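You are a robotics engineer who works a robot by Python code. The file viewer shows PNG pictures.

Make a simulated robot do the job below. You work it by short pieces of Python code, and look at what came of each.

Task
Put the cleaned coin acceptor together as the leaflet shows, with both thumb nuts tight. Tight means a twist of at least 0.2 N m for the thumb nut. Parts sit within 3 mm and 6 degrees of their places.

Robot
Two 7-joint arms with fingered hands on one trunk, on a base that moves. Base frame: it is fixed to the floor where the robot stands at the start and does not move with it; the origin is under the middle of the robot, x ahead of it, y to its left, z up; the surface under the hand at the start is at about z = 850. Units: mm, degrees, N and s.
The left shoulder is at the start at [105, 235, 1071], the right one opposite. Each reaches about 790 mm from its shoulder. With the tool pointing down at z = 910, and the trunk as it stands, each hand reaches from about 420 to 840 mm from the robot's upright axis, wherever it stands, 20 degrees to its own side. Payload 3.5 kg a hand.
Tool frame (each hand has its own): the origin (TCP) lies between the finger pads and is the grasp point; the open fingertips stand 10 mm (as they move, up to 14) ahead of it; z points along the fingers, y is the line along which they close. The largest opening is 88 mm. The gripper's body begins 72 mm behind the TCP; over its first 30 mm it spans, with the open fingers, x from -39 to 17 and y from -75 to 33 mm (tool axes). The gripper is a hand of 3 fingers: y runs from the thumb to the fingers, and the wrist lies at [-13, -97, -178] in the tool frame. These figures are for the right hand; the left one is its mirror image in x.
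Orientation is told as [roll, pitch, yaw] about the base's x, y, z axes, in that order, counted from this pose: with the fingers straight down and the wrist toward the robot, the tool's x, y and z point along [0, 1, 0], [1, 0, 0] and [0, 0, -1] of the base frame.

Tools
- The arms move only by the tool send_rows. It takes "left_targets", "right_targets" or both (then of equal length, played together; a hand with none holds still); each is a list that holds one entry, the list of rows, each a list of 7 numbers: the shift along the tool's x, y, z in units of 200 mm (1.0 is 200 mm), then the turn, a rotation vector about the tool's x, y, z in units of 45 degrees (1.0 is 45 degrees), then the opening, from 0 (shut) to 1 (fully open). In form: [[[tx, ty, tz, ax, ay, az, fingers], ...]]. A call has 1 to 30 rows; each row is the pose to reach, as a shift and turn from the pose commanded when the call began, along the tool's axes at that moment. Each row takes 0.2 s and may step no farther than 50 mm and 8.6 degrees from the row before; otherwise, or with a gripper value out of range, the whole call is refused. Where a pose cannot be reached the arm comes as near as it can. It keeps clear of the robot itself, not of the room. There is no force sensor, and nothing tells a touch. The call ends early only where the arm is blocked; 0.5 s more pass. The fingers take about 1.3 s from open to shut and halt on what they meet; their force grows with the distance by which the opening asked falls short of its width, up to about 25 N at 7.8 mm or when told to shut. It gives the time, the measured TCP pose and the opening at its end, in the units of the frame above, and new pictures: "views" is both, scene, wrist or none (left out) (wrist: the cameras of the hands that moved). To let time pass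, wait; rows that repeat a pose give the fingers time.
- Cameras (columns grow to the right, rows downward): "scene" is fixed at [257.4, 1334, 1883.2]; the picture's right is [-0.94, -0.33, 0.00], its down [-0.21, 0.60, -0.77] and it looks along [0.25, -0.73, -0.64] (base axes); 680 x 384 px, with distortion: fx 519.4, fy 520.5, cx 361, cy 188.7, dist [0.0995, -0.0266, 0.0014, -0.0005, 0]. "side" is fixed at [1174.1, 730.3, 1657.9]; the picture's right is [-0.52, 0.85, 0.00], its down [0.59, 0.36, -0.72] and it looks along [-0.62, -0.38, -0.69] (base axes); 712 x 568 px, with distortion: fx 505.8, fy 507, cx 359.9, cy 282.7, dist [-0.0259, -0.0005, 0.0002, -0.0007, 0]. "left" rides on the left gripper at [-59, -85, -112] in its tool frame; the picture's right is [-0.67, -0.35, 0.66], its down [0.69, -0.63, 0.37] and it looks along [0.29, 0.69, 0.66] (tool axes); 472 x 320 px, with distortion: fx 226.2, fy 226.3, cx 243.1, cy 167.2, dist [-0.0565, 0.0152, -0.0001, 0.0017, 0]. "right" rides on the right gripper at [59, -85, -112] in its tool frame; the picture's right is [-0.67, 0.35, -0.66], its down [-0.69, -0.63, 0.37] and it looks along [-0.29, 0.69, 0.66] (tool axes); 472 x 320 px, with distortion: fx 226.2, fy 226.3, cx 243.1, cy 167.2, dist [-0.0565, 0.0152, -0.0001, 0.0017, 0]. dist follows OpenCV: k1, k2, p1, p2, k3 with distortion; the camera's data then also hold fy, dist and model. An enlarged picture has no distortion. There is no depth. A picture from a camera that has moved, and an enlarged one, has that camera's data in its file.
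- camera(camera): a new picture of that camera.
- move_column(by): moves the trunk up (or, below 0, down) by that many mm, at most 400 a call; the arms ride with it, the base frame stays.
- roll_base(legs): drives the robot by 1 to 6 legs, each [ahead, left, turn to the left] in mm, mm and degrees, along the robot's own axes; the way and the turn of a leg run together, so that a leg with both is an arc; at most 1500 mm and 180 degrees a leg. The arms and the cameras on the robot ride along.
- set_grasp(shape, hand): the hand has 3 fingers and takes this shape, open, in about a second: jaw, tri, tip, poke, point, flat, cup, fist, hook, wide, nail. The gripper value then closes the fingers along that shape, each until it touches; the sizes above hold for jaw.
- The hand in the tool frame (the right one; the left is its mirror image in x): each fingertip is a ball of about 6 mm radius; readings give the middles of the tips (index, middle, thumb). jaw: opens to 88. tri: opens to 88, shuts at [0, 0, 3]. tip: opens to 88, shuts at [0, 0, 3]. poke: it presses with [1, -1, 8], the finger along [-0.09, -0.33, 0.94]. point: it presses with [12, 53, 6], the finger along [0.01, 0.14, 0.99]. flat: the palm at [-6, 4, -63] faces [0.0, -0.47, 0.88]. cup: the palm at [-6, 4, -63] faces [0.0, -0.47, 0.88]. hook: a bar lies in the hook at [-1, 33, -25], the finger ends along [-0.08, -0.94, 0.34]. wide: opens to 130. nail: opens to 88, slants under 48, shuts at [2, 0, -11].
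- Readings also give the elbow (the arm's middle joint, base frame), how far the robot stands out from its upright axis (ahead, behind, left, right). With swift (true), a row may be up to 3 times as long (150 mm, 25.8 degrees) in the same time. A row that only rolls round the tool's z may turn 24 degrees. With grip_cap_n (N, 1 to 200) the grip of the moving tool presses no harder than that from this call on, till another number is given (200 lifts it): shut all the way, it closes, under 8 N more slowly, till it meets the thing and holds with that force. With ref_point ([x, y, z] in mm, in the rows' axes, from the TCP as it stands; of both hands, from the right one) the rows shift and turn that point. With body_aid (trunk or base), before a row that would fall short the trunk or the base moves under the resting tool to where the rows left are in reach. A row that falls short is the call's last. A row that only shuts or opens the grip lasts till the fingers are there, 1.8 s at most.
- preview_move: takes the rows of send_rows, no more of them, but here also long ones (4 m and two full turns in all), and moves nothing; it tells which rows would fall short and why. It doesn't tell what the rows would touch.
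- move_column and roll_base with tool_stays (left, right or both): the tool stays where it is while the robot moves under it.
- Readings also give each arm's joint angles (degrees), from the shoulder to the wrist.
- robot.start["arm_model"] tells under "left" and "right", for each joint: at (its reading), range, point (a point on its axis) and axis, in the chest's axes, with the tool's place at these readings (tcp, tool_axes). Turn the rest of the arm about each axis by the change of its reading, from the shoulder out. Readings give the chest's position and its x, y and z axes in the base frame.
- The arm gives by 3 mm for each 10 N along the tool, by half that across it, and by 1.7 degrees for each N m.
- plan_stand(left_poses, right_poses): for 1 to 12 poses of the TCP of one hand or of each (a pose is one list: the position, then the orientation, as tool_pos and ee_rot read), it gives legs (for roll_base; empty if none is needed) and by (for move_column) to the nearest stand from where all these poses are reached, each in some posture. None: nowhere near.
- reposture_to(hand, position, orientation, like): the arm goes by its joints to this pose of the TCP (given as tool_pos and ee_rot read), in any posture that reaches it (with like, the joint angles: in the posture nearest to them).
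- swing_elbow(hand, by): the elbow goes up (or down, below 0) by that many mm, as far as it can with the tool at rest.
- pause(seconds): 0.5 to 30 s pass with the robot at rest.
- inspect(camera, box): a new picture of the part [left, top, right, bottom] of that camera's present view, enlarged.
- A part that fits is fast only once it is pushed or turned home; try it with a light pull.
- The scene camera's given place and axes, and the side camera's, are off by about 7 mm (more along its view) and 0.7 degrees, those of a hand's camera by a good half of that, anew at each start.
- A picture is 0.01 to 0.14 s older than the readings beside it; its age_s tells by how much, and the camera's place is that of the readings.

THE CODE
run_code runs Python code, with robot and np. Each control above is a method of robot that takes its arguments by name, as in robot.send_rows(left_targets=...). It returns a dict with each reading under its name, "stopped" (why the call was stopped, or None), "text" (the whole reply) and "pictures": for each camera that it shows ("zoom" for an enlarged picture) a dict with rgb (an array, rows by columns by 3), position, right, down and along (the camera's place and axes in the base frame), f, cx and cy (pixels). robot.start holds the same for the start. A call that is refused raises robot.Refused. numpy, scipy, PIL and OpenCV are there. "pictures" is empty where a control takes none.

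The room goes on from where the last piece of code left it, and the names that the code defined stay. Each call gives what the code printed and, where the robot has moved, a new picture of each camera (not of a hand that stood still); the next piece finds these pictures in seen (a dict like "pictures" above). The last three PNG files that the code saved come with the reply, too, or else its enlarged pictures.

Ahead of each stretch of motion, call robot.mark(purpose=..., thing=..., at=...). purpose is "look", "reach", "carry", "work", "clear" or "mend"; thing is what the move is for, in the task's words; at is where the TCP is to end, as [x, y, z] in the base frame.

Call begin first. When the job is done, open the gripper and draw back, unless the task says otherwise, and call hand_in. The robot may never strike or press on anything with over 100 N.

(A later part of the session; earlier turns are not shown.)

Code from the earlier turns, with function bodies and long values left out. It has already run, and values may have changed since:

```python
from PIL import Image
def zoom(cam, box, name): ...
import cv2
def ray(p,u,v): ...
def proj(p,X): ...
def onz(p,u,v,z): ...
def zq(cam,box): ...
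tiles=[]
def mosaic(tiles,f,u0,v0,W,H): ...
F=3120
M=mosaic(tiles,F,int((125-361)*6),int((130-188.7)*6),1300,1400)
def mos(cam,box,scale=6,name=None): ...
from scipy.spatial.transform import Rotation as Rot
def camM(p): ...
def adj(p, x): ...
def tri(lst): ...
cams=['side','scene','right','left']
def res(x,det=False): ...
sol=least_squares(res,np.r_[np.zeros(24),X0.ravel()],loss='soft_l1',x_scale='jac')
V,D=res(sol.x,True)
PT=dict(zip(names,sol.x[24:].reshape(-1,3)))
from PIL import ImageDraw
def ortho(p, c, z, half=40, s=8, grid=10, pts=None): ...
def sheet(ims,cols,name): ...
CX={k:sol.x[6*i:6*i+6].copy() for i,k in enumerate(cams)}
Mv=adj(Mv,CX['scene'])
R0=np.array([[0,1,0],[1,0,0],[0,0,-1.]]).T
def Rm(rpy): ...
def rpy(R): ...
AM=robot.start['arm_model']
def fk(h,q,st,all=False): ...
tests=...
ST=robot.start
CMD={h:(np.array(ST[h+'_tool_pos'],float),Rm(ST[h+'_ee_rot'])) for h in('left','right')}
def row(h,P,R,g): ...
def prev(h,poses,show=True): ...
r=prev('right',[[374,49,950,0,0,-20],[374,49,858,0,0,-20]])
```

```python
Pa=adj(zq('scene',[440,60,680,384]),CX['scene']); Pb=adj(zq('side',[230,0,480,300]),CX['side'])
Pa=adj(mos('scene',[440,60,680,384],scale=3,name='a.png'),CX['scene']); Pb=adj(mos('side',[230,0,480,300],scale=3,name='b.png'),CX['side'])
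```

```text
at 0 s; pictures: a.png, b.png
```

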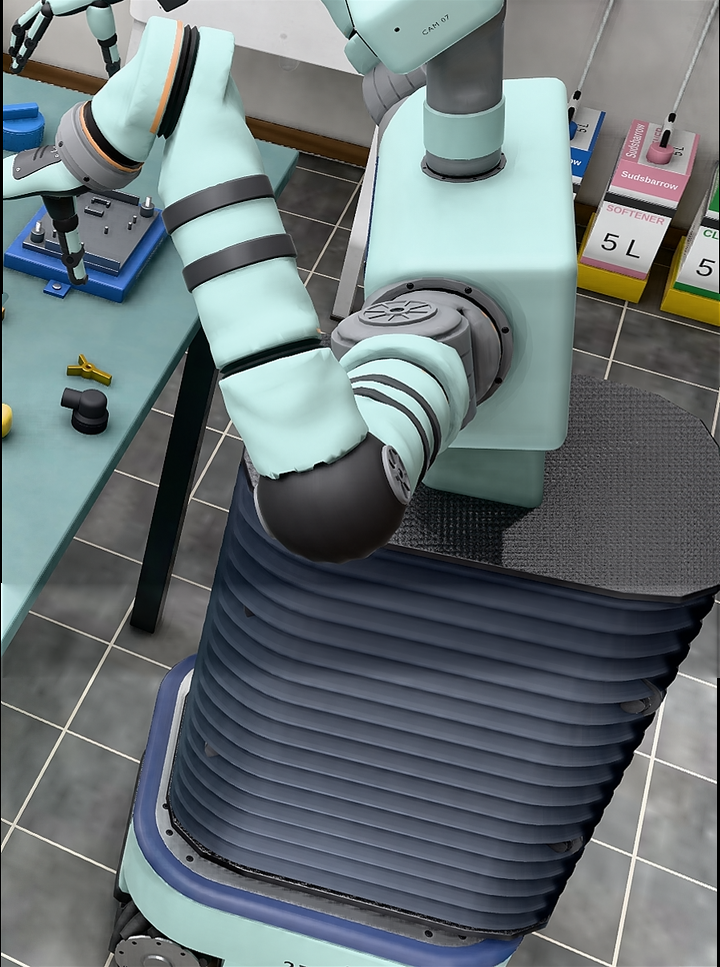

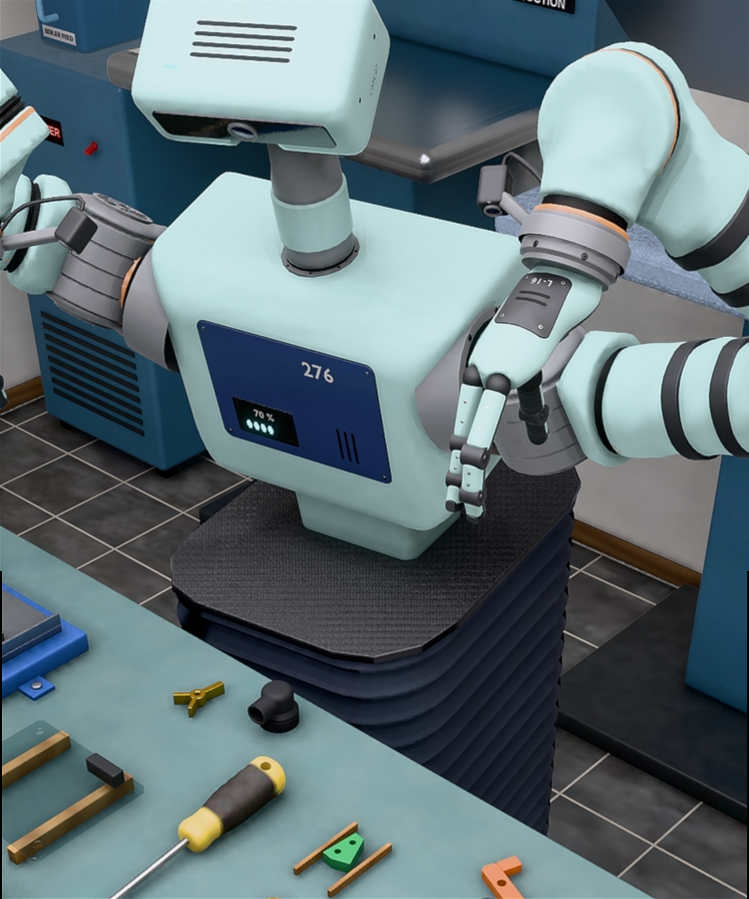

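```python
for z in (740,780,820):
    print(z,[onz(Pb,u,v,z)[:2].round(0).tolist() for u,v in [(172,557),(172,585),(200,606),(330,658),(375,661),(425,648),(460,620),(575,490)]], [onz(Pa,u,v,z)[:2].round(0).tolist() for u,v in [(390,545),(620,592),(680,600),(712,590),(625,383),(575,374)]])
for z in (300,330): print('base',z,[onz(Pa,u,v,z)[:2].round(0).tolist() for u,v in [(155,690),(130,830),(170,900),(400,965)]])
print('leg',onz(Pa,143,630,0).round(0))
print('table corner',onz(Pa,298,152,849.5).round(0))
def chest_at(x,y,hd,dz=0):
    Rz=Rot.from_euler('z',hd,degrees=True).as_matrix()
    C=np.array(robot.start['chest axes']).T; c=np.array(robot.start['chest position'])+[0,0,dz]
    return {'chest axes':(Rz@C).T,'chest position':Rz@c+[x,y,0]}
def fkj(h,q,C,c):
    m=AM[h]; R=np.eye(3); t=np.zeros(3); pts=[]; ax=[]
    for i in range(7):
        a=AX[h][i]; p=PX[h][i]
        pts.append(R@p+t); ax.append(R@a)
        th=np.radians(q[i]-m['at'][i]); K=np.array([[0,-a[2],a[1]],[a[2],0,-a[0]],[-a[1],a[0],0]])
        Ri=np.eye(3)+np.sin(th)*K+(1-np.cos(th))*K@K
        t=t+R@(p-Ri@p); R=R@Ri
    P=R@np.array(m['tcp'])+t; Rt=R@np.array(m['tool_axes']).T
    pts=np.array(pts);ax=np.array(ax)
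    J=np.vstack([C@np.cross(ax,P-pts).T, 200*C@ax.T])
    return C@P+c,C@Rt,J,pts@C.T+c
AX={h:[np.array(a)/np.linalg.norm(a) for a in AM[h]['axis']] for h in AM}
PX={h:np.array(AM[h]['point']) for h in AM}
def ik(h,pose,q0,st,it=60):
    C=np.array(st['chest axes']).T; c=np.array(st['chest position'])
    rg=np.array(AM[h]['range']); q=np.array(q0,float); Pt=np.array(pose[:3],float); Rt=Rm(pose[3:6])
    for k in range(it):
        P,R,J,pts=fkj(h,q,C,c)
        e=np.r_[Pt-P,200*Rot.from_matrix(Rt@R.T).as_rotvec()]
        lo=q-rg[:,0]; hi=rg[:,1]-q
        w=np.clip(np.minimum(lo,hi)/20,0.05,1)
        Jw=J*w
        Ji=Jw.T@np.linalg.inv(Jw@Jw.T+100*np.eye(6))
        g=np.radians(np.clip(25-lo,0,None)-np.clip(25-hi,0,None))*0.1
        dq=w*(Ji@e)+(np.eye(7)-np.linalg.pinv(J)@J)@g
        dq=np.degrees(dq); dq*=min(1,10/max(np.abs(dq).max(),1e-9))
        q=np.clip(q+dq,rg[:,0],rg[:,1])
        if np.linalg.norm(e)<0.3 and k>8: break
    return q,np.linalg.norm(e),pts
def sweep(h,P,st,y0=0):
    q0,e,_=ik(h,list(P)+[0,0,y0],robot.start[h+'_joint angles'],st,150)
    if e>2: return None
    out=[]
    for sg in(-1,1):
        q=q0;a=y0
        while abs(a-y0)<300:
            q2,e,_=ik(h,list(P)+[0,0,a+sg*10],q,st)
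            if e>2:break
            q=q2;a+=sg*10
        out.append(a)
    return out
for s in [(0,0,0),(50,0,-10),(40,-80,-10),(60,50,-25),(60,100,-45)]:
    st=chest_at(*s)
    print(s,'L',[sweep('left',PT[k],st,-30) for k in('studA','studB','post')],'R',[sweep('right',PT[k],st,-30) for k in('studA','studB','post')])
```

```text
740 [[71.0, -224.0], [115.0, -190.0], [132.0, -140.0], [138.0, 29.0], [119.0, 72.0], [73.0, 104.0], [10.0, 110.0], [-294.0, 96.0]] [[48.0, 82.0], [-166.0, 74.0], [-220.0, 66.0], [-251.0, 41.0], [-188.0, -270.0], [-136.0, -268.0]]
780 [[119.0, -183.0], [162.0, -150.0], [177.0, -102.0], [183.0, 60.0], [165.0, 100.0], [121.0, 131.0], [61.0, 138.0], [-230.0, 124.0]] [[55.0, 125.0], [-151.0, 118.0], [-204.0, 110.0], [-233.0, 86.0], [-172.0, -214.0], [-122.0, -212.0]]
820 [[167.0, -141.0], [208.0, -110.0], [223.0, -64.0], [229.0, 91.0], [211.0, 129.0], [169.0, 159.0], [112.0, 165.0], [-166.0, 152.0]] [[63.0, 169.0], [-137.0, 162.0], [-187.0, 154.0], [-215.0, 131.0], [-157.0, -158.0], [-108.0, -156.0]]
base 300 [[235.0, -35.0], [229.0, 182.0], [171.0, 259.0], [-76.0, 255.0]]
base 330 [[235.0, -9.0], [230.0, 204.0], [173.0, 279.0], [-70.0, 276.0]]
leg [ 267. -407.    0.]
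table corner [ 211. -463.  850.]
(0, 0, 0) L [[-170, 60], [-180, 50], [-130, 40]] R [[-320, 50], None, [-330, 40]]
(50, 0, -10) L [[-180, 60], [-200, 40], [-190, 50]] R [[-320, 60], None, [-330, 40]]
(40, -80, -10) L [[-170, 60], [-190, 40], [-180, 50]] R [[-310, 60], None, [-320, 50]]
(60, 50, -25) L [[-190, 50], [-200, 30], [-190, 40]] R [[-330, 40], None, [-330, 30]]
(60, 100, -45) L [[-190, 40], [-210, 30], [-200, 30]] R [[-160, 30], [-330, 20], [-330, 20]]
at 0 s; pictures: none, as the robot has not moved
```

```python
def pose_lean(P,yaw,lean=0,pitch=0):
    R=Rm([0,0,yaw])@Rot.from_euler('y',lean,degrees=True).as_matrix()@Rot.from_euler('x',pitch,degrees=True).as_matrix()
    return list(P)+list(rpy(R))
print('lean check wrist',Rm(pose_lean([0,0,0],-37,20)[3:])@np.array([13,-97,-178]))
LP={'rail':pose_lean([829,309,858],-37,15),'railT':pose_lean([409,-150,883],-27,15),'wedge':[471,267,858,0,0,0],'wedgeT':[378,-194,883,0,0,-83],
'nut1':[560,255,858,0,0,0],'nut2':[458,589,858,0,0,10],'A':[469,-133,898,0,0,0],'B':[364,-222,898,0,0,-30],'lever':[447,392,858,0,0,57],'leverT':[452,-215,898,0,0,-100],'cap':[657,474,858,0,0,0],'capT':[448,-236,908,0,0,-50]}
RP={'cradle':[374,49,858,0,0,70],'cradleT':[441,-162,883,0,0,-10],'mag':[555,-190,858,0,0,-15],'magT':[415,-213,883,0,0,-10],'cover':[508,60,875,0,0,-10],'coverT':[380,-135,902,0,0,-10]}
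print(robot.plan_stand(left_poses=list(LP.values()),right_poses=list(RP.values()))['text'])
for s in [(0,0,0),(30,130,-20),(35,160,-30),(30,170,-40),(45,200,-20),(20,100,-35)]:
    st=chest_at(*s); print('---',s)
    C=np.array(st['chest axes']).T; c=st['chest position']
    for h,Ps in(('left',LP),('right',RP)):
        q=robot.start[h+'_joint angles']
        for k,p in Ps.items():
            q,e,pts=ik(h,p,robot.start[h+'_joint angles'],st,200)
            loc=(pts-c)@C
            print(h[0],k,'ok' if e<1 else 'FAIL %.0f'%e,q.round(0).astype(int).tolist(),'elb',loc[3].round(0).astype(int).tolist(),'wr',loc[5].round(0).astype(int).tolist())
```

```text
252, -432, 141] wr [289, -157, 66]
r mag ok [99, 67, -89, 116, -152, 88, -109] elb [270, -425, 118] wr [407, -177, 70]
r magT FAIL 20 [71, 78, -54, 144, -163, 113, -124] elb [217, -490, 52] wr [284, -211, 68]
r cover ok [114, 26, -90, 99, -148, 102, -100] elb [330, -212, 149] wr [356, 65, 75]
r coverT FAIL 29 [99, 61, -75, 144, -162, 126, -108] elb [288, -402, 121] wr [254, -119, 82]
--- (30, 130, -20)
l rail ok [61, 58, -21, 65, 77, -76, 6] elb [271, 444, -21] wr [532, 438, 100]
l railT ok [102, 6, -72, 89, 100, -137, 137] elb [337, 130, 67] wr [298, -155, 66]
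l wedge FAIL 30 [-63, 121, 64, 144, 73, -85, 133] elb [112, 499, 129] wr [252, 267, 34]
l wedgeT ok [81, 7, -50, 93, 77, -98, 54] elb [347, 170, -33] wr [349, -93, 82]
l nut1 ok [51, 88, -41, 138, 79, -99, 118] elb [156, 520, 35] wr [311, 278, 47]
l nut2 ok [49, 147, -98, 128, -23, -5, 148] elb [-81, 444, 185] wr [113, 541, -4]
l A ok [105, 15, -73, 88, 104, -133, 159] elb [343, 169, 94] wr [347, -118, 97]
l B ok [102, -2, -66, 82, 85, -121, 129] elb [324, 96, 54] wr [283, -187, 80]
l lever FAIL 37 [-5, 144, -5, 144, 95, -73, 172] elb [79, 417, 241] wr [256, 313, 40]
l leverT ok [84, 3, -36, 70, 88, -96, 15] elb [344, 148, -16] wr [447, -82, 122]
l cap ok [62, 115, -73, 108, 84, -37, 59] elb [46, 521, 113] wr [327, 517, 51]
l capT ok [93, 3, -53, 75, 71, -102, 82] elb [340, 129, 25] wr [377, -141, 114]
r cradle ok [111, 46, -96, 127, -112, 38, -169] elb [314, -322, 154] wr [315, -55, 47]
r cradleT ok [99, 70, -83, 131, -149, 82, -120] elb [259, -436, 120] wr [337, -163, 78]
r mag ok [97, 57, -83, 102, -145, 75, -127] elb [305, -386, 103] wr [454, -142, 82]
r magT ok [93, 82, -81, 135, -146, 75, -125] elb [211, -479, 111] wr [330, -220, 77]
r cover ok [113, 25, -88, 104, -149, 93, -108] elb [332, -208, 144] wr [326, 69, 68]
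r coverT FAIL 2 [82, 67, -59, 144, -160, 108, -130] elb [269, -445, 66] wr [270, -158, 81]
--- (35, 160, -30)
l rail ok [53, 82, -37, 78, 88, -60, 17] elb [179, 511, 22] wr [460, 505, 81]
l railT ok [103, 14, -74, 92, 106, -140, 145] elb [345, 167, 83] wr [329, -120, 74]
l wedge FAIL 67 [-64, 113, 63, 144, 79, -92, 138] elb [73, 516, 112] wr [245, 300, 34]
l wedgeT ok [79, 14, -48, 98, 77, -101, 61] elb [353, 211, -33] wr [369, -50, 86]
l nut1 ok [27, 100, -22, 144, 78, -95, 126] elb [92, 532, 60] wr [270, 308, 36]
l nut2 FAIL 49 [46, 147, -110, 133, -41, -15, 170] elb [-81, 442, 187] wr [64, 521, -48]
l A ok [107, 24, -78, 93, 109, -131, 166] elb [342, 211, 118] wr [372, -74, 103]
l B ok [101, 6, -66, 85, 89, -125, 136] elb [338, 132, 61] wr [320, -153, 90]
l lever FAIL 78 [5, 146, -22, 144, 98, -70, 172] elb [47, 416, 246] wr [242, 352, 45]
l leverT ok [80, 12, -35, 78, 87, -97, 22] elb [353, 199, -23] wr [464, -21, 126]
l cap ok [75, 129, -95, 115, 77, -32, 65] elb [-26, 507, 119] wr [245, 546, 30]
l capT ok [91, 11, -52, 80, 73, -107, 89] elb [353, 175, 25] wr [405, -91, 121]
r cradle FAIL 14 [128, 37, -112, 121, -95, 17, -172] elb [267, -229, 244] wr [322, -25, 49]
r cradleT ok [99, 60, -82, 121, -145, 77, -128] elb [293, -396, 118] wr [369, -121, 87]
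r mag ok [98, 44, -81, 90, -140, 71, -137] elb [334, -327, 98] wr [481, -80, 89]
r magT ok [95, 70, -79, 124, -142, 72, -134] elb [259, -441, 109] wr [372, -178, 87]
r cover ok [113, 18, -86, 97, -147, 88, -114] elb [331, -174, 135] wr [320, 105, 66]
r coverT ok [102, 64, -81, 136, -148, 85, -122] elb [275, -411, 134] wr [300, -128, 89]
--- (30, 170, -40)
l rail ok [61, 104, -70, 84, 98, -37, 14] elb [97, 526, 88] wr [378, 581, 61]
l railT ok [103, 26, -77, 101, 112, -141, 154] elb [348, 231, 100] wr [354, -56, 80]
l wedge FAIL 129 [16, 147, -34, 144, 61, -46, 140] elb [14, 417, 245] wr [228, 374, 58]
l wedgeT ok [75, 26, -46, 107, 79, -103, 68] elb [351, 278, -34] wr [381, 21, 90]
l nut1 FAIL 21 [4, 145, -26, 144, 52, -46, 147] elb [50, 422, 241] wr [237, 364, 31]
l nut2 FAIL 76 [46, 147, -124, 133, -41, -22, 172] elb [-87, 441, 184] wr [9, 512, -78]
l A ok [112, 38, -88, 102, 113, -122, 169] elb [325, 274, 156] wr [388, -2, 107]
l B ok [99, 18, -68, 94, 95, -130, 146] elb [352, 197, 72] wr [350, -90, 97]
l lever FAIL 107 [23, 147, -54, 144, 89, -66, 169] elb [-9, 424, 235] wr [195, 419, 33]
l leverT ok [74, 24, -33, 88, 89, -99, 29] elb [351, 273, -34] wr [469, 67, 128]
l cap ok [103, 146, -118, 114, 82, -42, 52] elb [-108, 485, 48] wr [159, 584, 8]
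l capT ok [86, 24, -51, 90, 77, -113, 97] elb [358, 247, 22] wr [423, -13, 126]
r cradle FAIL 34 [136, 25, -115, 114, -88, 7, -172] elb [294, -208, 211] wr [314, 25, 45]
r cradleT ok [101, 45, -81, 108, -141, 74, -136] elb [328, -328, 116] wr [393, -49, 93]
r mag ok [101, 27, -80, 72, -135, 67, -147] elb [351, -238, 90] wr [497, 10, 93]
r magT ok [98, 54, -79, 111, -138, 70, -141] elb [309, -375, 109] wr [406, -105, 96]
r cover ok [114, 7, -84, 85, -144, 82, -122] elb [318, -118, 119] wr [307, 164, 63]
r coverT ok [104, 51, -81, 124, -144, 80, -128] elb [311, -352, 134] wr [326, -68, 95]
--- (45, 200, -20)
l rail ok [63, 53, -24, 70, 71, -80, 18] elb [290, 422, -26] wr [542, 367, 102]
l railT ok [105, -9, -68, 66, 88, -129, 123] elb [303, 61, 53] wr [307, -226, 68]
l wedge FAIL 42 [53, 61, -39, 144, 114, -160, 166] elb [249, 460, -49] wr [282, 187, 35]
l wedgeT ok [88, -5, -50, 74, 73, -90, 47] elb [328, 105, -12] wr [359, -164, 84]
l nut1 ok [64, 72, -51, 137, 86, -119, 134] elb [234, 479, 17] wr [321, 207, 49]
l nut2 FAIL 14 [44, 147, -90, 142, 2, -19, 135] elb [-69, 440, 197] wr [129, 468, -9]
l A ok [107, 0, -69, 66, 96, -129, 149] elb [320, 95, 78] wr [357, -189, 99]
l B ok [110, -15, -65, 55, 79, -107, 115] elb [276, 28, 60] wr [293, -258, 83]
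l lever FAIL 36 [-15, 147, 16, 144, 110, -76, 172] elb [108, 400, 245] wr [262, 253, 53]
l leverT ok [96, -9, -35, 44, 84, -85, 3] elb [315, 77, 26] wr [457, -153, 124]
l cap ok [56, 111, -62, 117, 75, -49, 80] elb [65, 523, 107] wr [336, 446, 53]
l capT ok [104, -11, -53, 47, 68, -88, 72] elb [298, 54, 53] wr [387, -212, 117]
r cradle FAIL 1 [137, 50, -130, 132, -91, 4, -172] elb [244, -317, 249] wr [323, -126, 49]
r cradleT ok [92, 83, -80, 131, -143, 72, -128] elb [206, -483, 109] wr [347, -234, 81]
r mag ok [92, 66, -81, 102, -140, 68, -134] elb [275, -430, 95] wr [464, -213, 85]
r magT ok [89, 94, -80, 131, -137, 62, -134] elb [154, -508, 106] wr [340, -291, 79]
r cover ok [110, 38, -89, 114, -151, 91, -109] elb [329, -280, 145] wr [336, -2, 70]
r coverT ok [58, 77, -35, 144, -154, 101, -144] elb [205, -500, 20] wr [278, -229, 83]
--- (20, 100, -35)
l rail ok [61, 99, -68, 74, 111, -38, -4] elb [119, 524, 76] wr [394, 605, 65]
l railT ok [103, 31, -79, 113, 114, -140, 157] elb [345, 255, 108] wr [316, -28, 71]
l wedge FAIL 101 [27, 147, -59, 144, 36, -33, 135] elb [-21, 427, 230] wr [188, 426, 33]
l wedgeT ok [72, 31, -46, 117, 83, -104, 68] elb [345, 306, -38] wr [350, 45, 82]
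l nut1 ok [18, 140, -42, 144, 45, -42, 136] elb [18, 448, 219] wr [221, 392, 24]
l nut2 ok [38, 146, -122, 114, 68, 34, 41] elb [-70, 438, 199] wr [-37, 592, -41]
l A ok [113, 43, -89, 113, 111, -120, 170] elb [316, 299, 163] wr [355, 22, 99]
l B ok [99, 24, -70, 107, 99, -131, 151] elb [353, 222, 80] wr [310, -62, 87]
l lever FAIL 67 [82, 147, -105, 144, 82, -90, 151] elb [-115, 468, 105] wr [155, 449, 11]
l leverT ok [71, 28, -33, 98, 94, -101, 30] elb [345, 298, -44] wr [442, 83, 121]
l cap ok [119, 145, -124, 102, 92, -48, 34] elb [-82, 501, 12] wr [176, 627, 13]
l capT ok [83, 28, -51, 102, 81, -115, 99] elb [356, 274, 14] wr [389, 8, 118]
r cradle FAIL 17 [133, 20, -109, 109, -86, 14, -172] elb [301, -181, 195] wr [300, 63, 44]
r cradleT ok [105, 42, -84, 113, -146, 81, -124] elb [330, -308, 129] wr [356, -25, 83]
r mag ok [103, 27, -82, 80, -141, 72, -136] elb [349, -238, 99] wr [464, 25, 85]
r magT ok [101, 53, -82, 119, -145, 77, -129] elb [312, -362, 121] wr [364, -82, 85]
r cover ok [117, 0, -84, 79, -144, 86, -118] elb [303, -86, 118] wr [288, 195, 58]
r coverT ok [109, 45, -84, 128, -148, 88, -116] elb [317, -316, 152] wr [288, -38, 86]
at 0 s; pictures: scene, side
```

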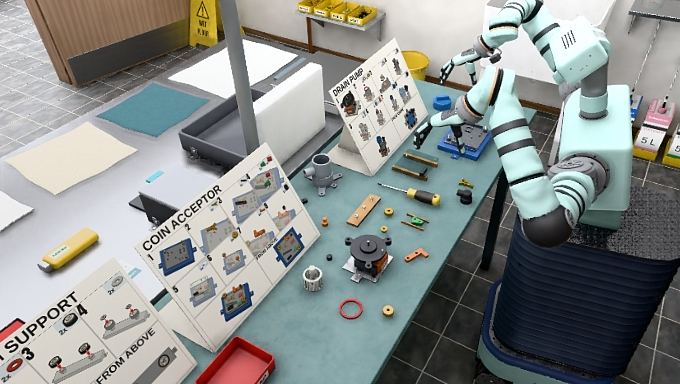

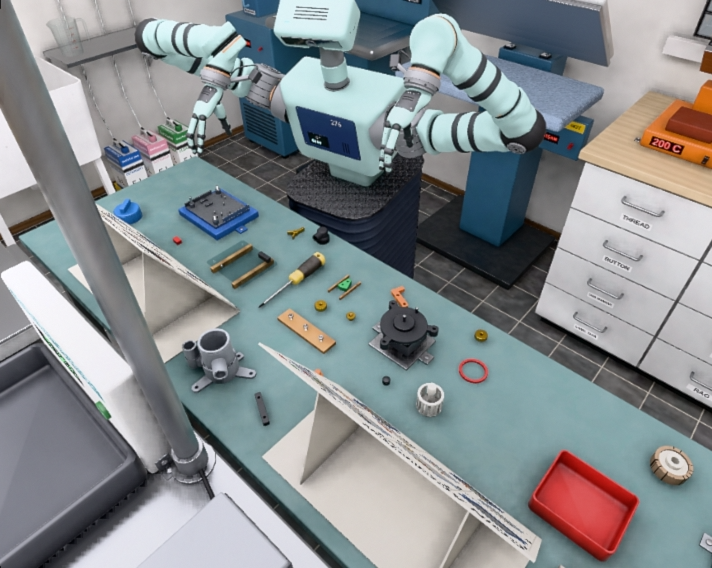

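```python
print(robot.plan_stand(left_poses=list(LP.values()),right_poses=list(RP.values()))['text'])
print(robot.plan_stand(left_poses=list(LP.values()))['text'])
LP2={k:v for k,v in LP.items() if k not in('rail',)}
print(robot.plan_stand(left_poses=list(LP2.values()),right_poses=list(RP.values()))['text'])
def chest2(x,y,hd,dz=0,bow=14.2):
    Rz=Rot.from_euler('z',hd,degrees=True).as_matrix(); Ry=Rot.from_euler('y',bow,degrees=True).as_matrix()
    c=np.array([0,0,881.+dz])+Ry@np.array([0,0,192.])
    return {'chest axes':(Rz@Ry).T,'chest position':Rz@c+[x,y,0]}
import itertools,time
t0=time.time(); out=[]
for y,hd,dz,back in itertools.product((50,130,200),(-10,-20,-30),(0,100,200),(0,40)):
    x=298+0.184*y-290/0.983-back
    st=chest2(x,y,hd,dz); bad=[]
    for h,Ps in(('left',LP),('right',RP)):
        for k,p in Ps.items():
            if k=='cradle': p=[374,49,858,0,0,-20]
            q,e,pts=ik(h,p,robot.start[h+'_joint angles'],st,60)
            if e>1: bad.append('%s%.0f'%(k,e))
    out.append((len(bad),round(x),y,hd,dz,bad))
for o in sorted(out)[:22]: print(o)
print(time.time()-t0)
```

```text
legs: [[75.0, 75.0, 0.0], [0.0, 0.0, -15.0]]
by: 100.0
legs: [[150.0, -75.0, 0.0], [0.0, 0.0, -30.0]]
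by: 100.0
legs: [[0.0, 0.0, -15.0]]
by: 0.0
(0, -28, 50, -30, 100, [])
(0, -28, 50, -20, 0, [])
(1, -28, 50, -20, 100, ['rail12'])
(1, -28, 50, -10, 0, ['rail24'])
(1, -13, 130, -30, 100, ['lever20'])
(1, -13, 130, -20, 100, ['lever24'])
(1, 0, 200, -30, 100, ['lever51'])
(1, 12, 50, -20, 100, ['lever3'])
(2, -28, 50, -30, 0, ['wedge22', 'nut29'])
(2, -28, 50, -10, 100, ['rail37', 'magT2'])
(2, -13, 130, -30, 0, ['wedge46', 'lever34'])
(2, -13, 130, -30, 200, ['nut2109', 'coverT10'])
(2, -13, 130, -20, 0, ['wedge10', 'lever2'])
(2, 0, 200, -20, 0, ['wedge5', 'lever20'])
(2, 0, 200, -20, 100, ['lever46', 'leverT4'])
(2, 12, 50, -30, 100, ['wedge13', 'nut211'])
(2, 12, 50, -20, 0, ['wedge37', 'lever16'])
(2, 12, 50, -10, 0, ['wedge3', 'coverT18'])
(2, 27, 130, -30, 0, ['wedge94', 'lever77'])
(2, 27, 130, -30, 100, ['wedge22', 'lever37'])
(2, 27, 130, -20, 100, ['lever35', 'coverT9'])
(2, 40, 200, -30, 100, ['wedge13', 'lever63'])
28.83143973350525
at 0 s; pictures: scene, side
```

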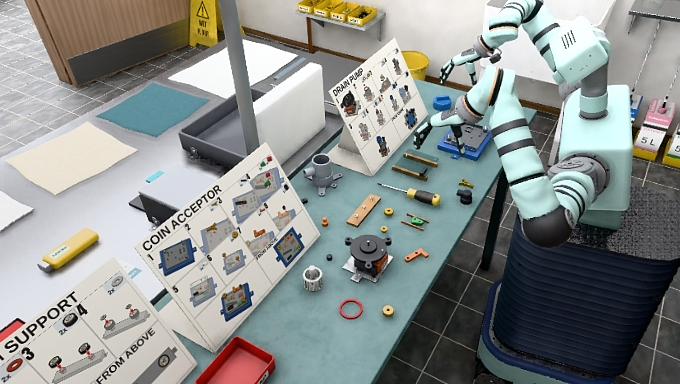

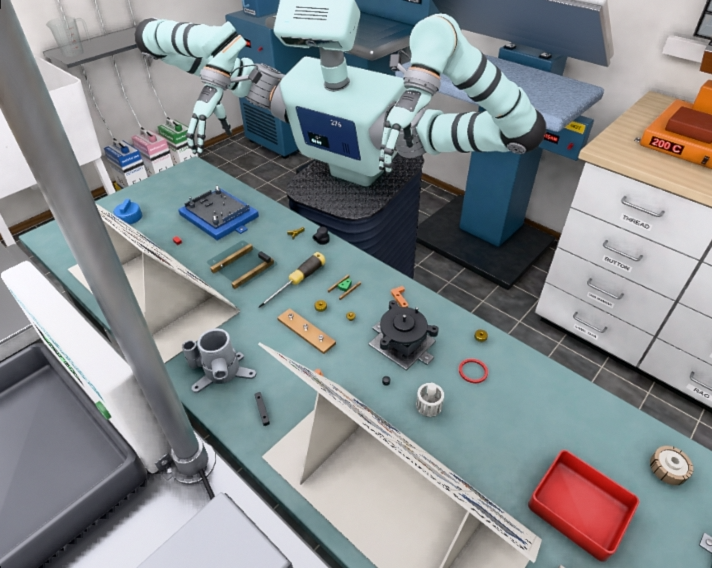

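```python
def crop(p,X,half=20,out=480,marks=None,ticks=False):
    X=np.asarray(X,float); c=proj(p,X); d=(X-p['position'])@p['along']; hp=half*p['f']/d
    s=out/(2*hp)
    A=np.float32([[s,0,-(c[0]-hp)*s],[0,s,-(c[1]-hp)*s]])
    im=Image.fromarray(cv2.warpAffine(p['rgb'],A,(out,out),flags=cv2.INTER_CUBIC))
    dr=ImageDraw.Draw(im,'RGBA')
    for m in (marks if marks is not None else []):
        m=np.atleast_2d(m); uv=(proj(p,m)-(c-hp))*s
        if len(m)==1:
            u,v=uv[0]; dr.line([(u-5,v),(u+5,v)],fill=(255,0,255,255)); dr.line([(u,v-5),(u,v+5)],fill=(255,0,255,255))
        else: dr.line([tuple(a) for a in uv],fill=(255,0,255,200))
    return np.array(im)
def circ(c,r,z=None,n=48):
    a=np.linspace(0,2*np.pi,n); return np.stack([c[0]+r*np.cos(a),c[1]+r*np.sin(a),np.full(n,c[2] if z is None else z)],1)
A_,B_,Po=PT['studA'],PT['studB'],PT['post']
ims=[]
for v in('R1','S1'):
    ims+=[crop(V[v],A_-[0,0,10],20,marks=[circ(A_,7.5,874),circ(A_,7.5,886.5),circ(A_,3,897)]),crop(V[v],Po-[0,0,14],22,marks=[circ(Po,7.5,874),circ(Po,7.5,886.5),circ(Po,3,906)]),crop(V[v],PT['pivot']-[0,0,4],12,marks=[circ(PT['pivot'],2,874),circ(PT['pivot'],2,882.5)])]
sheet(ims,3,'a.png')
sheet([crop(V['S2'],[472,266,855],45),crop(V['C1'],[472,266,855],45),crop(V['L1'],[472,266,855],45),crop(V['S2'],PT['cap']-[0,0,5],14),crop(V['C1'],PT['cap']-[0,0,5],14),crop(V['S1'],[415,-213,877],22)],3,'b.png')
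```

```text
at 0 s; pictures: a.png, b.png
```

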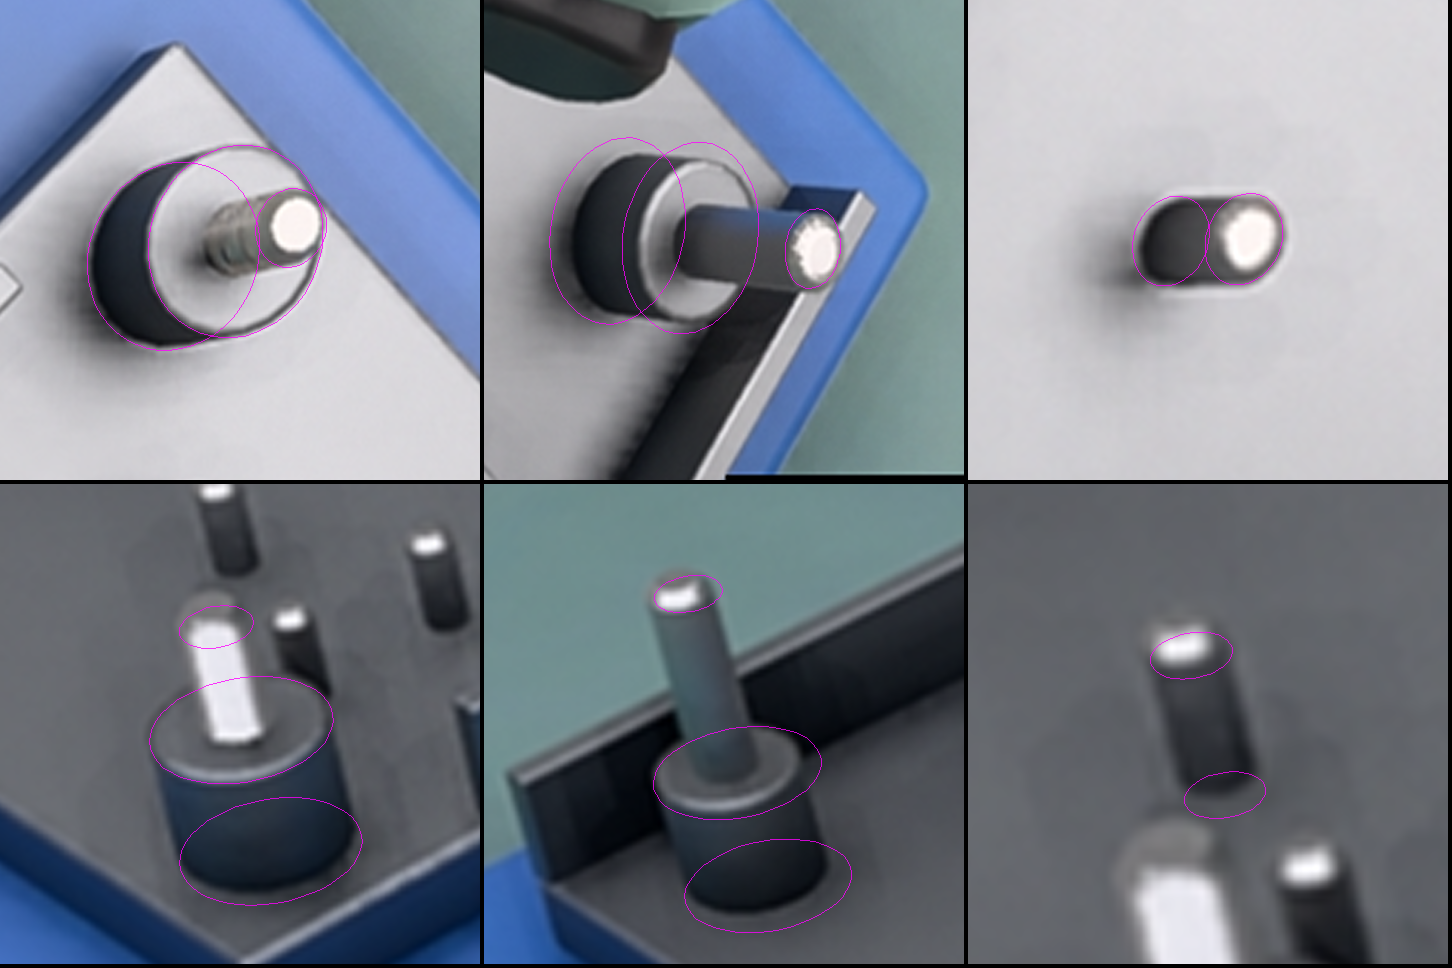

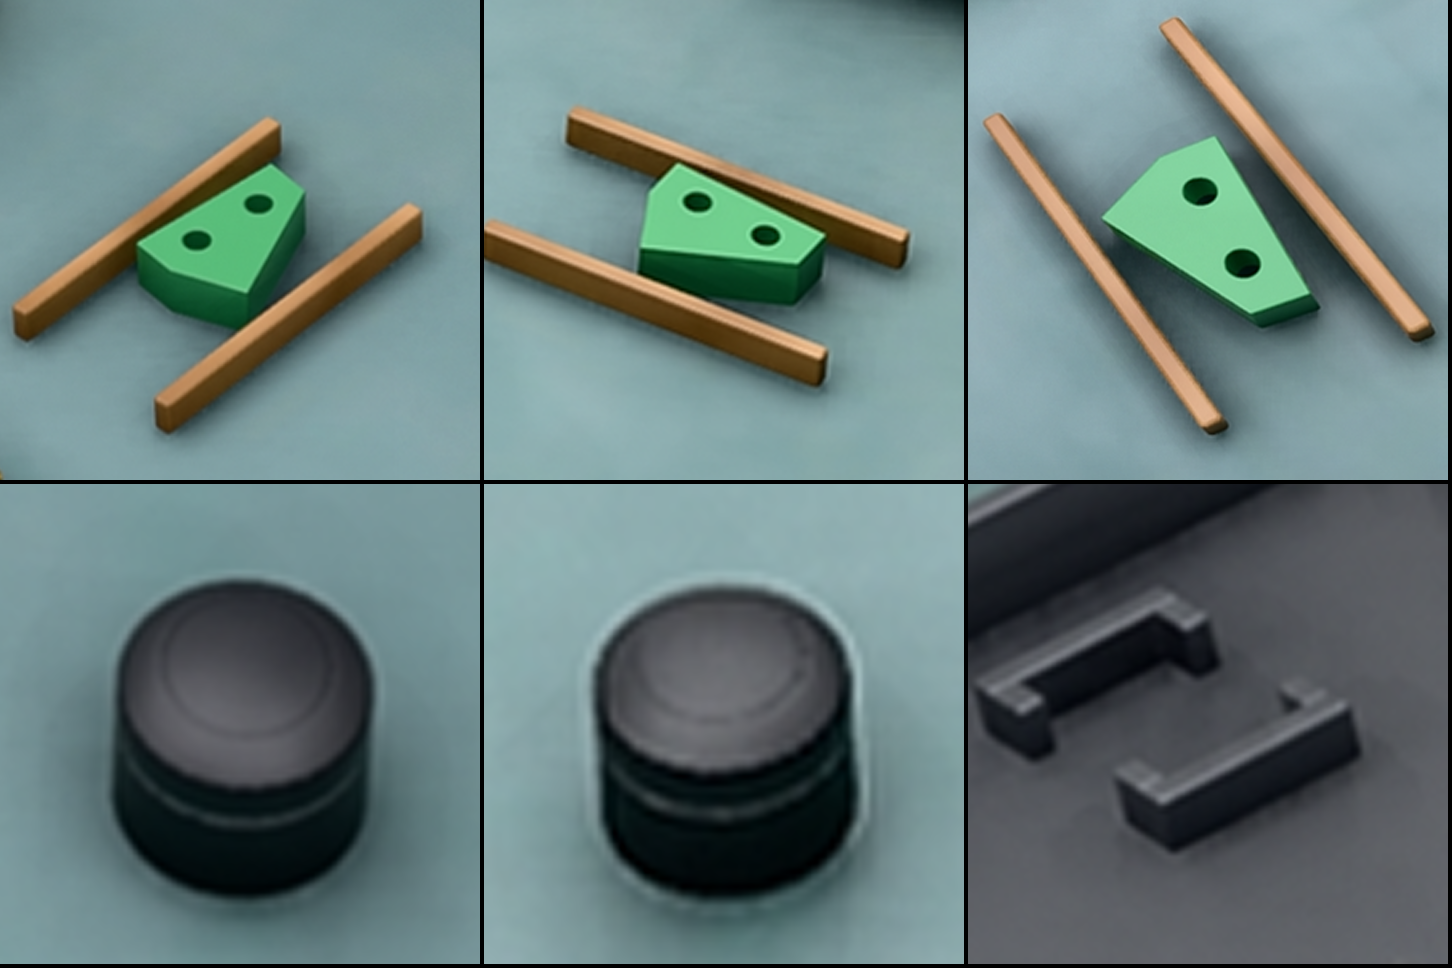

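```python
from scipy.spatial.transform import Slerp
def upd(r):
    global ST
    ST=r; return r
def meas(h): return np.array(ST[h+'_tool_pos'],float),Rm(ST[h+'_ee_rot'])
def sync(h=None):
    for k in([h] if h else('left','right')): CMD[k]=meas(k)
def status():
    print('t',ST['t'],'stopped',ST['stopped'],'base',ST.get('robot x, y, heading'),'chest',ST.get('chest position'))
    for h in('left','right'):
        print(h,ST[h+'_tool_pos'],ST[h+'_ee_rot'],'gap',ST[h+'_finger_gap'],ST[h+'_shape'],'tips',ST[h+'_fingertips'],'q',ST[h+'_joint angles'],'elb',ST[h+'_elbow'])
robot.mark(purpose='reach',thing='coin acceptor parts (cradle and rail)',at=[395,-150,1110])
r=upd(robot.roll_base(legs=[[-5,45,-20]])); print(r['text']); sync()
r=upd(robot.set_grasp(shape='tip',hand='right')); status()
```

```text
t: 1.6
left_tool_pos: [514.4, 232.7, 1185.8]
left_ee_rot: [0.0, 0.1, -20.0]
left_finger_gap: 87.8
left_shape: jaw
left_fingertips: [[-5.1, 48.5, 2.2], [9.0, 49.2, 2.1], [0.3, -49.7, 0.8]]
left_joint angles: [85.1, 103.3, -17.2, 110.0, 147.4, -126.8, 83.0]
left_elbow: [327.4, 471.9, 1170.4]
right_tool_pos: [398.3, -195.0, 1110.1]
right_ee_rot: [-0.1, 0.1, -20.0]
right_finger_gap: 87.5
right_shape: jaw
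right_fingertips: [[5.1, 48.8, 2.4], [-8.9, 49.6, 2.4], [-0.2, -49.9, 1.5]]
right_joint angles: [131.2, 65.5, -72.3, 119.3, -124.7, 111.9, -133.0]
right_elbow: [163.3, -421.7, 1247.4]
trunk travel left (down, up): [-150.0, 305.0]
robot x, y, heading: [4.2, 46.9, -19.9]
stands out: [517.0, 262.0, 581.0, 443.0]
chest position: [47.2, 28.3, 1067.3]
chest axes: [[0.9108, -0.3322, -0.2449], [0.3427, 0.9395, 0.0], [0.2301, -0.084, 0.9695]]
t 2.5 stopped None base [4.1, 46.9, -19.9] chest [47.9, 29.8, 1067.0]
left [514.8, 234.4, 1185.8] [-0.1, 0.1, -19.8] gap 87.8 jaw tips [[-5.1, 48.5, 2.2], [9.0, 49.2, 2.1], [0.3, -49.7, 0.8]] q [85.0, 103.3, -17.2, 110.0, 147.4, -126.8, 82.9] elb [327.4, 471.9, 1170.4]
right [398.8, -193.6, 1111.1] [-0.2, 0.1, -20.0] gap 85.8 tip tips [[-0.3, 48.1, 2.2], [-8.0, -2.9, -35.2], [-0.2, -49.9, 1.5]] q [131.2, 65.4, -72.3, 119.2, -124.8, 111.9, -133.0] elb [163.3, -421.7, 1247.4]
at 2 s; pictures: scene, right, left, side
```

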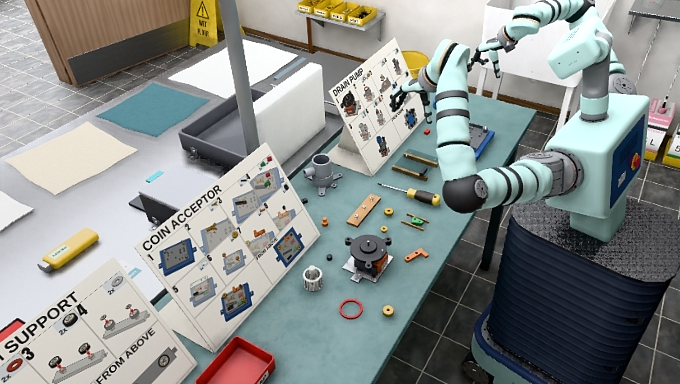

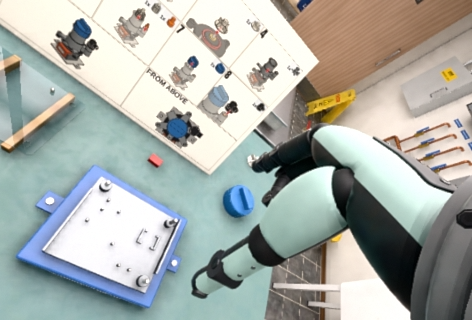

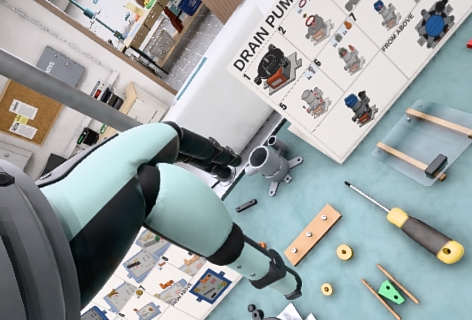

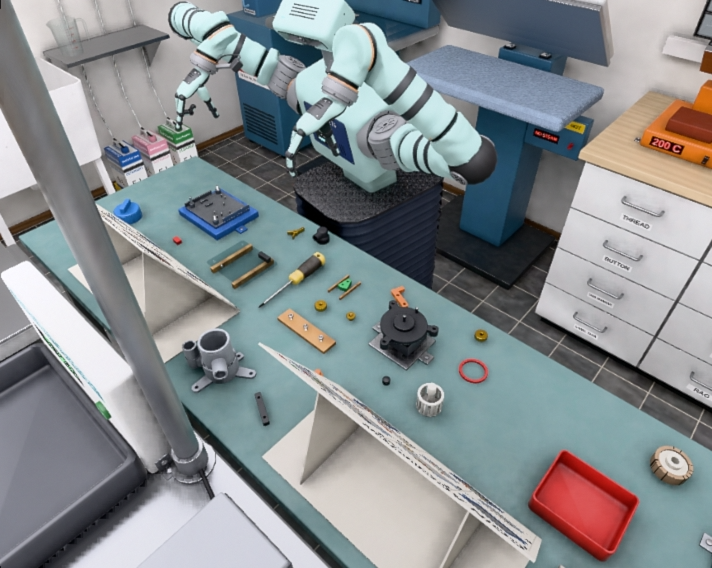

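```python
R2=mos('right',[10,140,200,312],name='a.png')
print({k:v for k,v in R2.items() if k!='rgb'})
L2=mos('left',[225,130,472,320],name='b.png')
def shot(cam,X,scale=6,corr=True):
    # enlarged picture centred on world point X
    if cam in('left','right'):
        P,R=meas(cam); s=1 if cam=='right' else -1
        p={'position':P+R@np.array([59*s,-85,-112.]),'right':R@np.array([-0.67,0.35*s,-0.66*s]),'down':R@np.array([-0.69*s,-0.63,0.37]),'along':R@np.array([-0.29*s,0.69,0.66])}
        f,cx,cy,k1,k2,Ww,Hh=226.2,243.1,167.2,-0.0565,0.0152,472,320
    else:
        p=robot.start['pictures'][cam]
        f,cx,cy,k1,k2,Ww,Hh=(519.4,361,188.7,0.0995,-0.0266,680,384) if cam=='scene' else (505.8,359.9,282.7,-0.0259,-0.0005,712,568)
    p=adj(p,CX[cam]); d=np.asarray(X,float)-p['position']; x,y=d@p['right']/(d@p['along']),d@p['down']/(d@p['along'])
    r2=x*x+y*y; k=1+k1*r2+k2*r2*r2; u,v=cx+f*x*k,cy+f*y*k
    w,hh=int(np.ceil(Ww/scale)),int(np.ceil(Hh/scale))
    l=int(np.clip(round(u-w/2),0,Ww-w)); t=int(np.clip(round(v-hh/2),0,Hh-hh))
    z=zq(cam,[l,t,l+w,t+hh]); z['cam']=cam
    return adj(z,CX[cam]) if corr else z
ims=[]
for h in('right','left'):
    P,R=meas(h)
    for c in('side','scene'):
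        ims.append(crop(shot(c,P+[0,0,25]),P+[0,0,25],80,560,marks=[P+R@np.array(t) for t in ST[h+'_fingertips']]))
sheet(ims,2,'c.png')
```

```text
{'position': array([ 339.5, -108.6, 1222.7]), 'right': array([ 0.1016, -0.7487,  0.6552]), 'down': array([-0.8269, -0.4297, -0.3628]), 'along': array([ 0.5532, -0.5049, -0.6627]), 'f': 1248.1916666666666, 'cx': 1366, 'cy': 163, 'age_s': 0.086}
at 2 s; pictures: a.png, b.png, c.png
```

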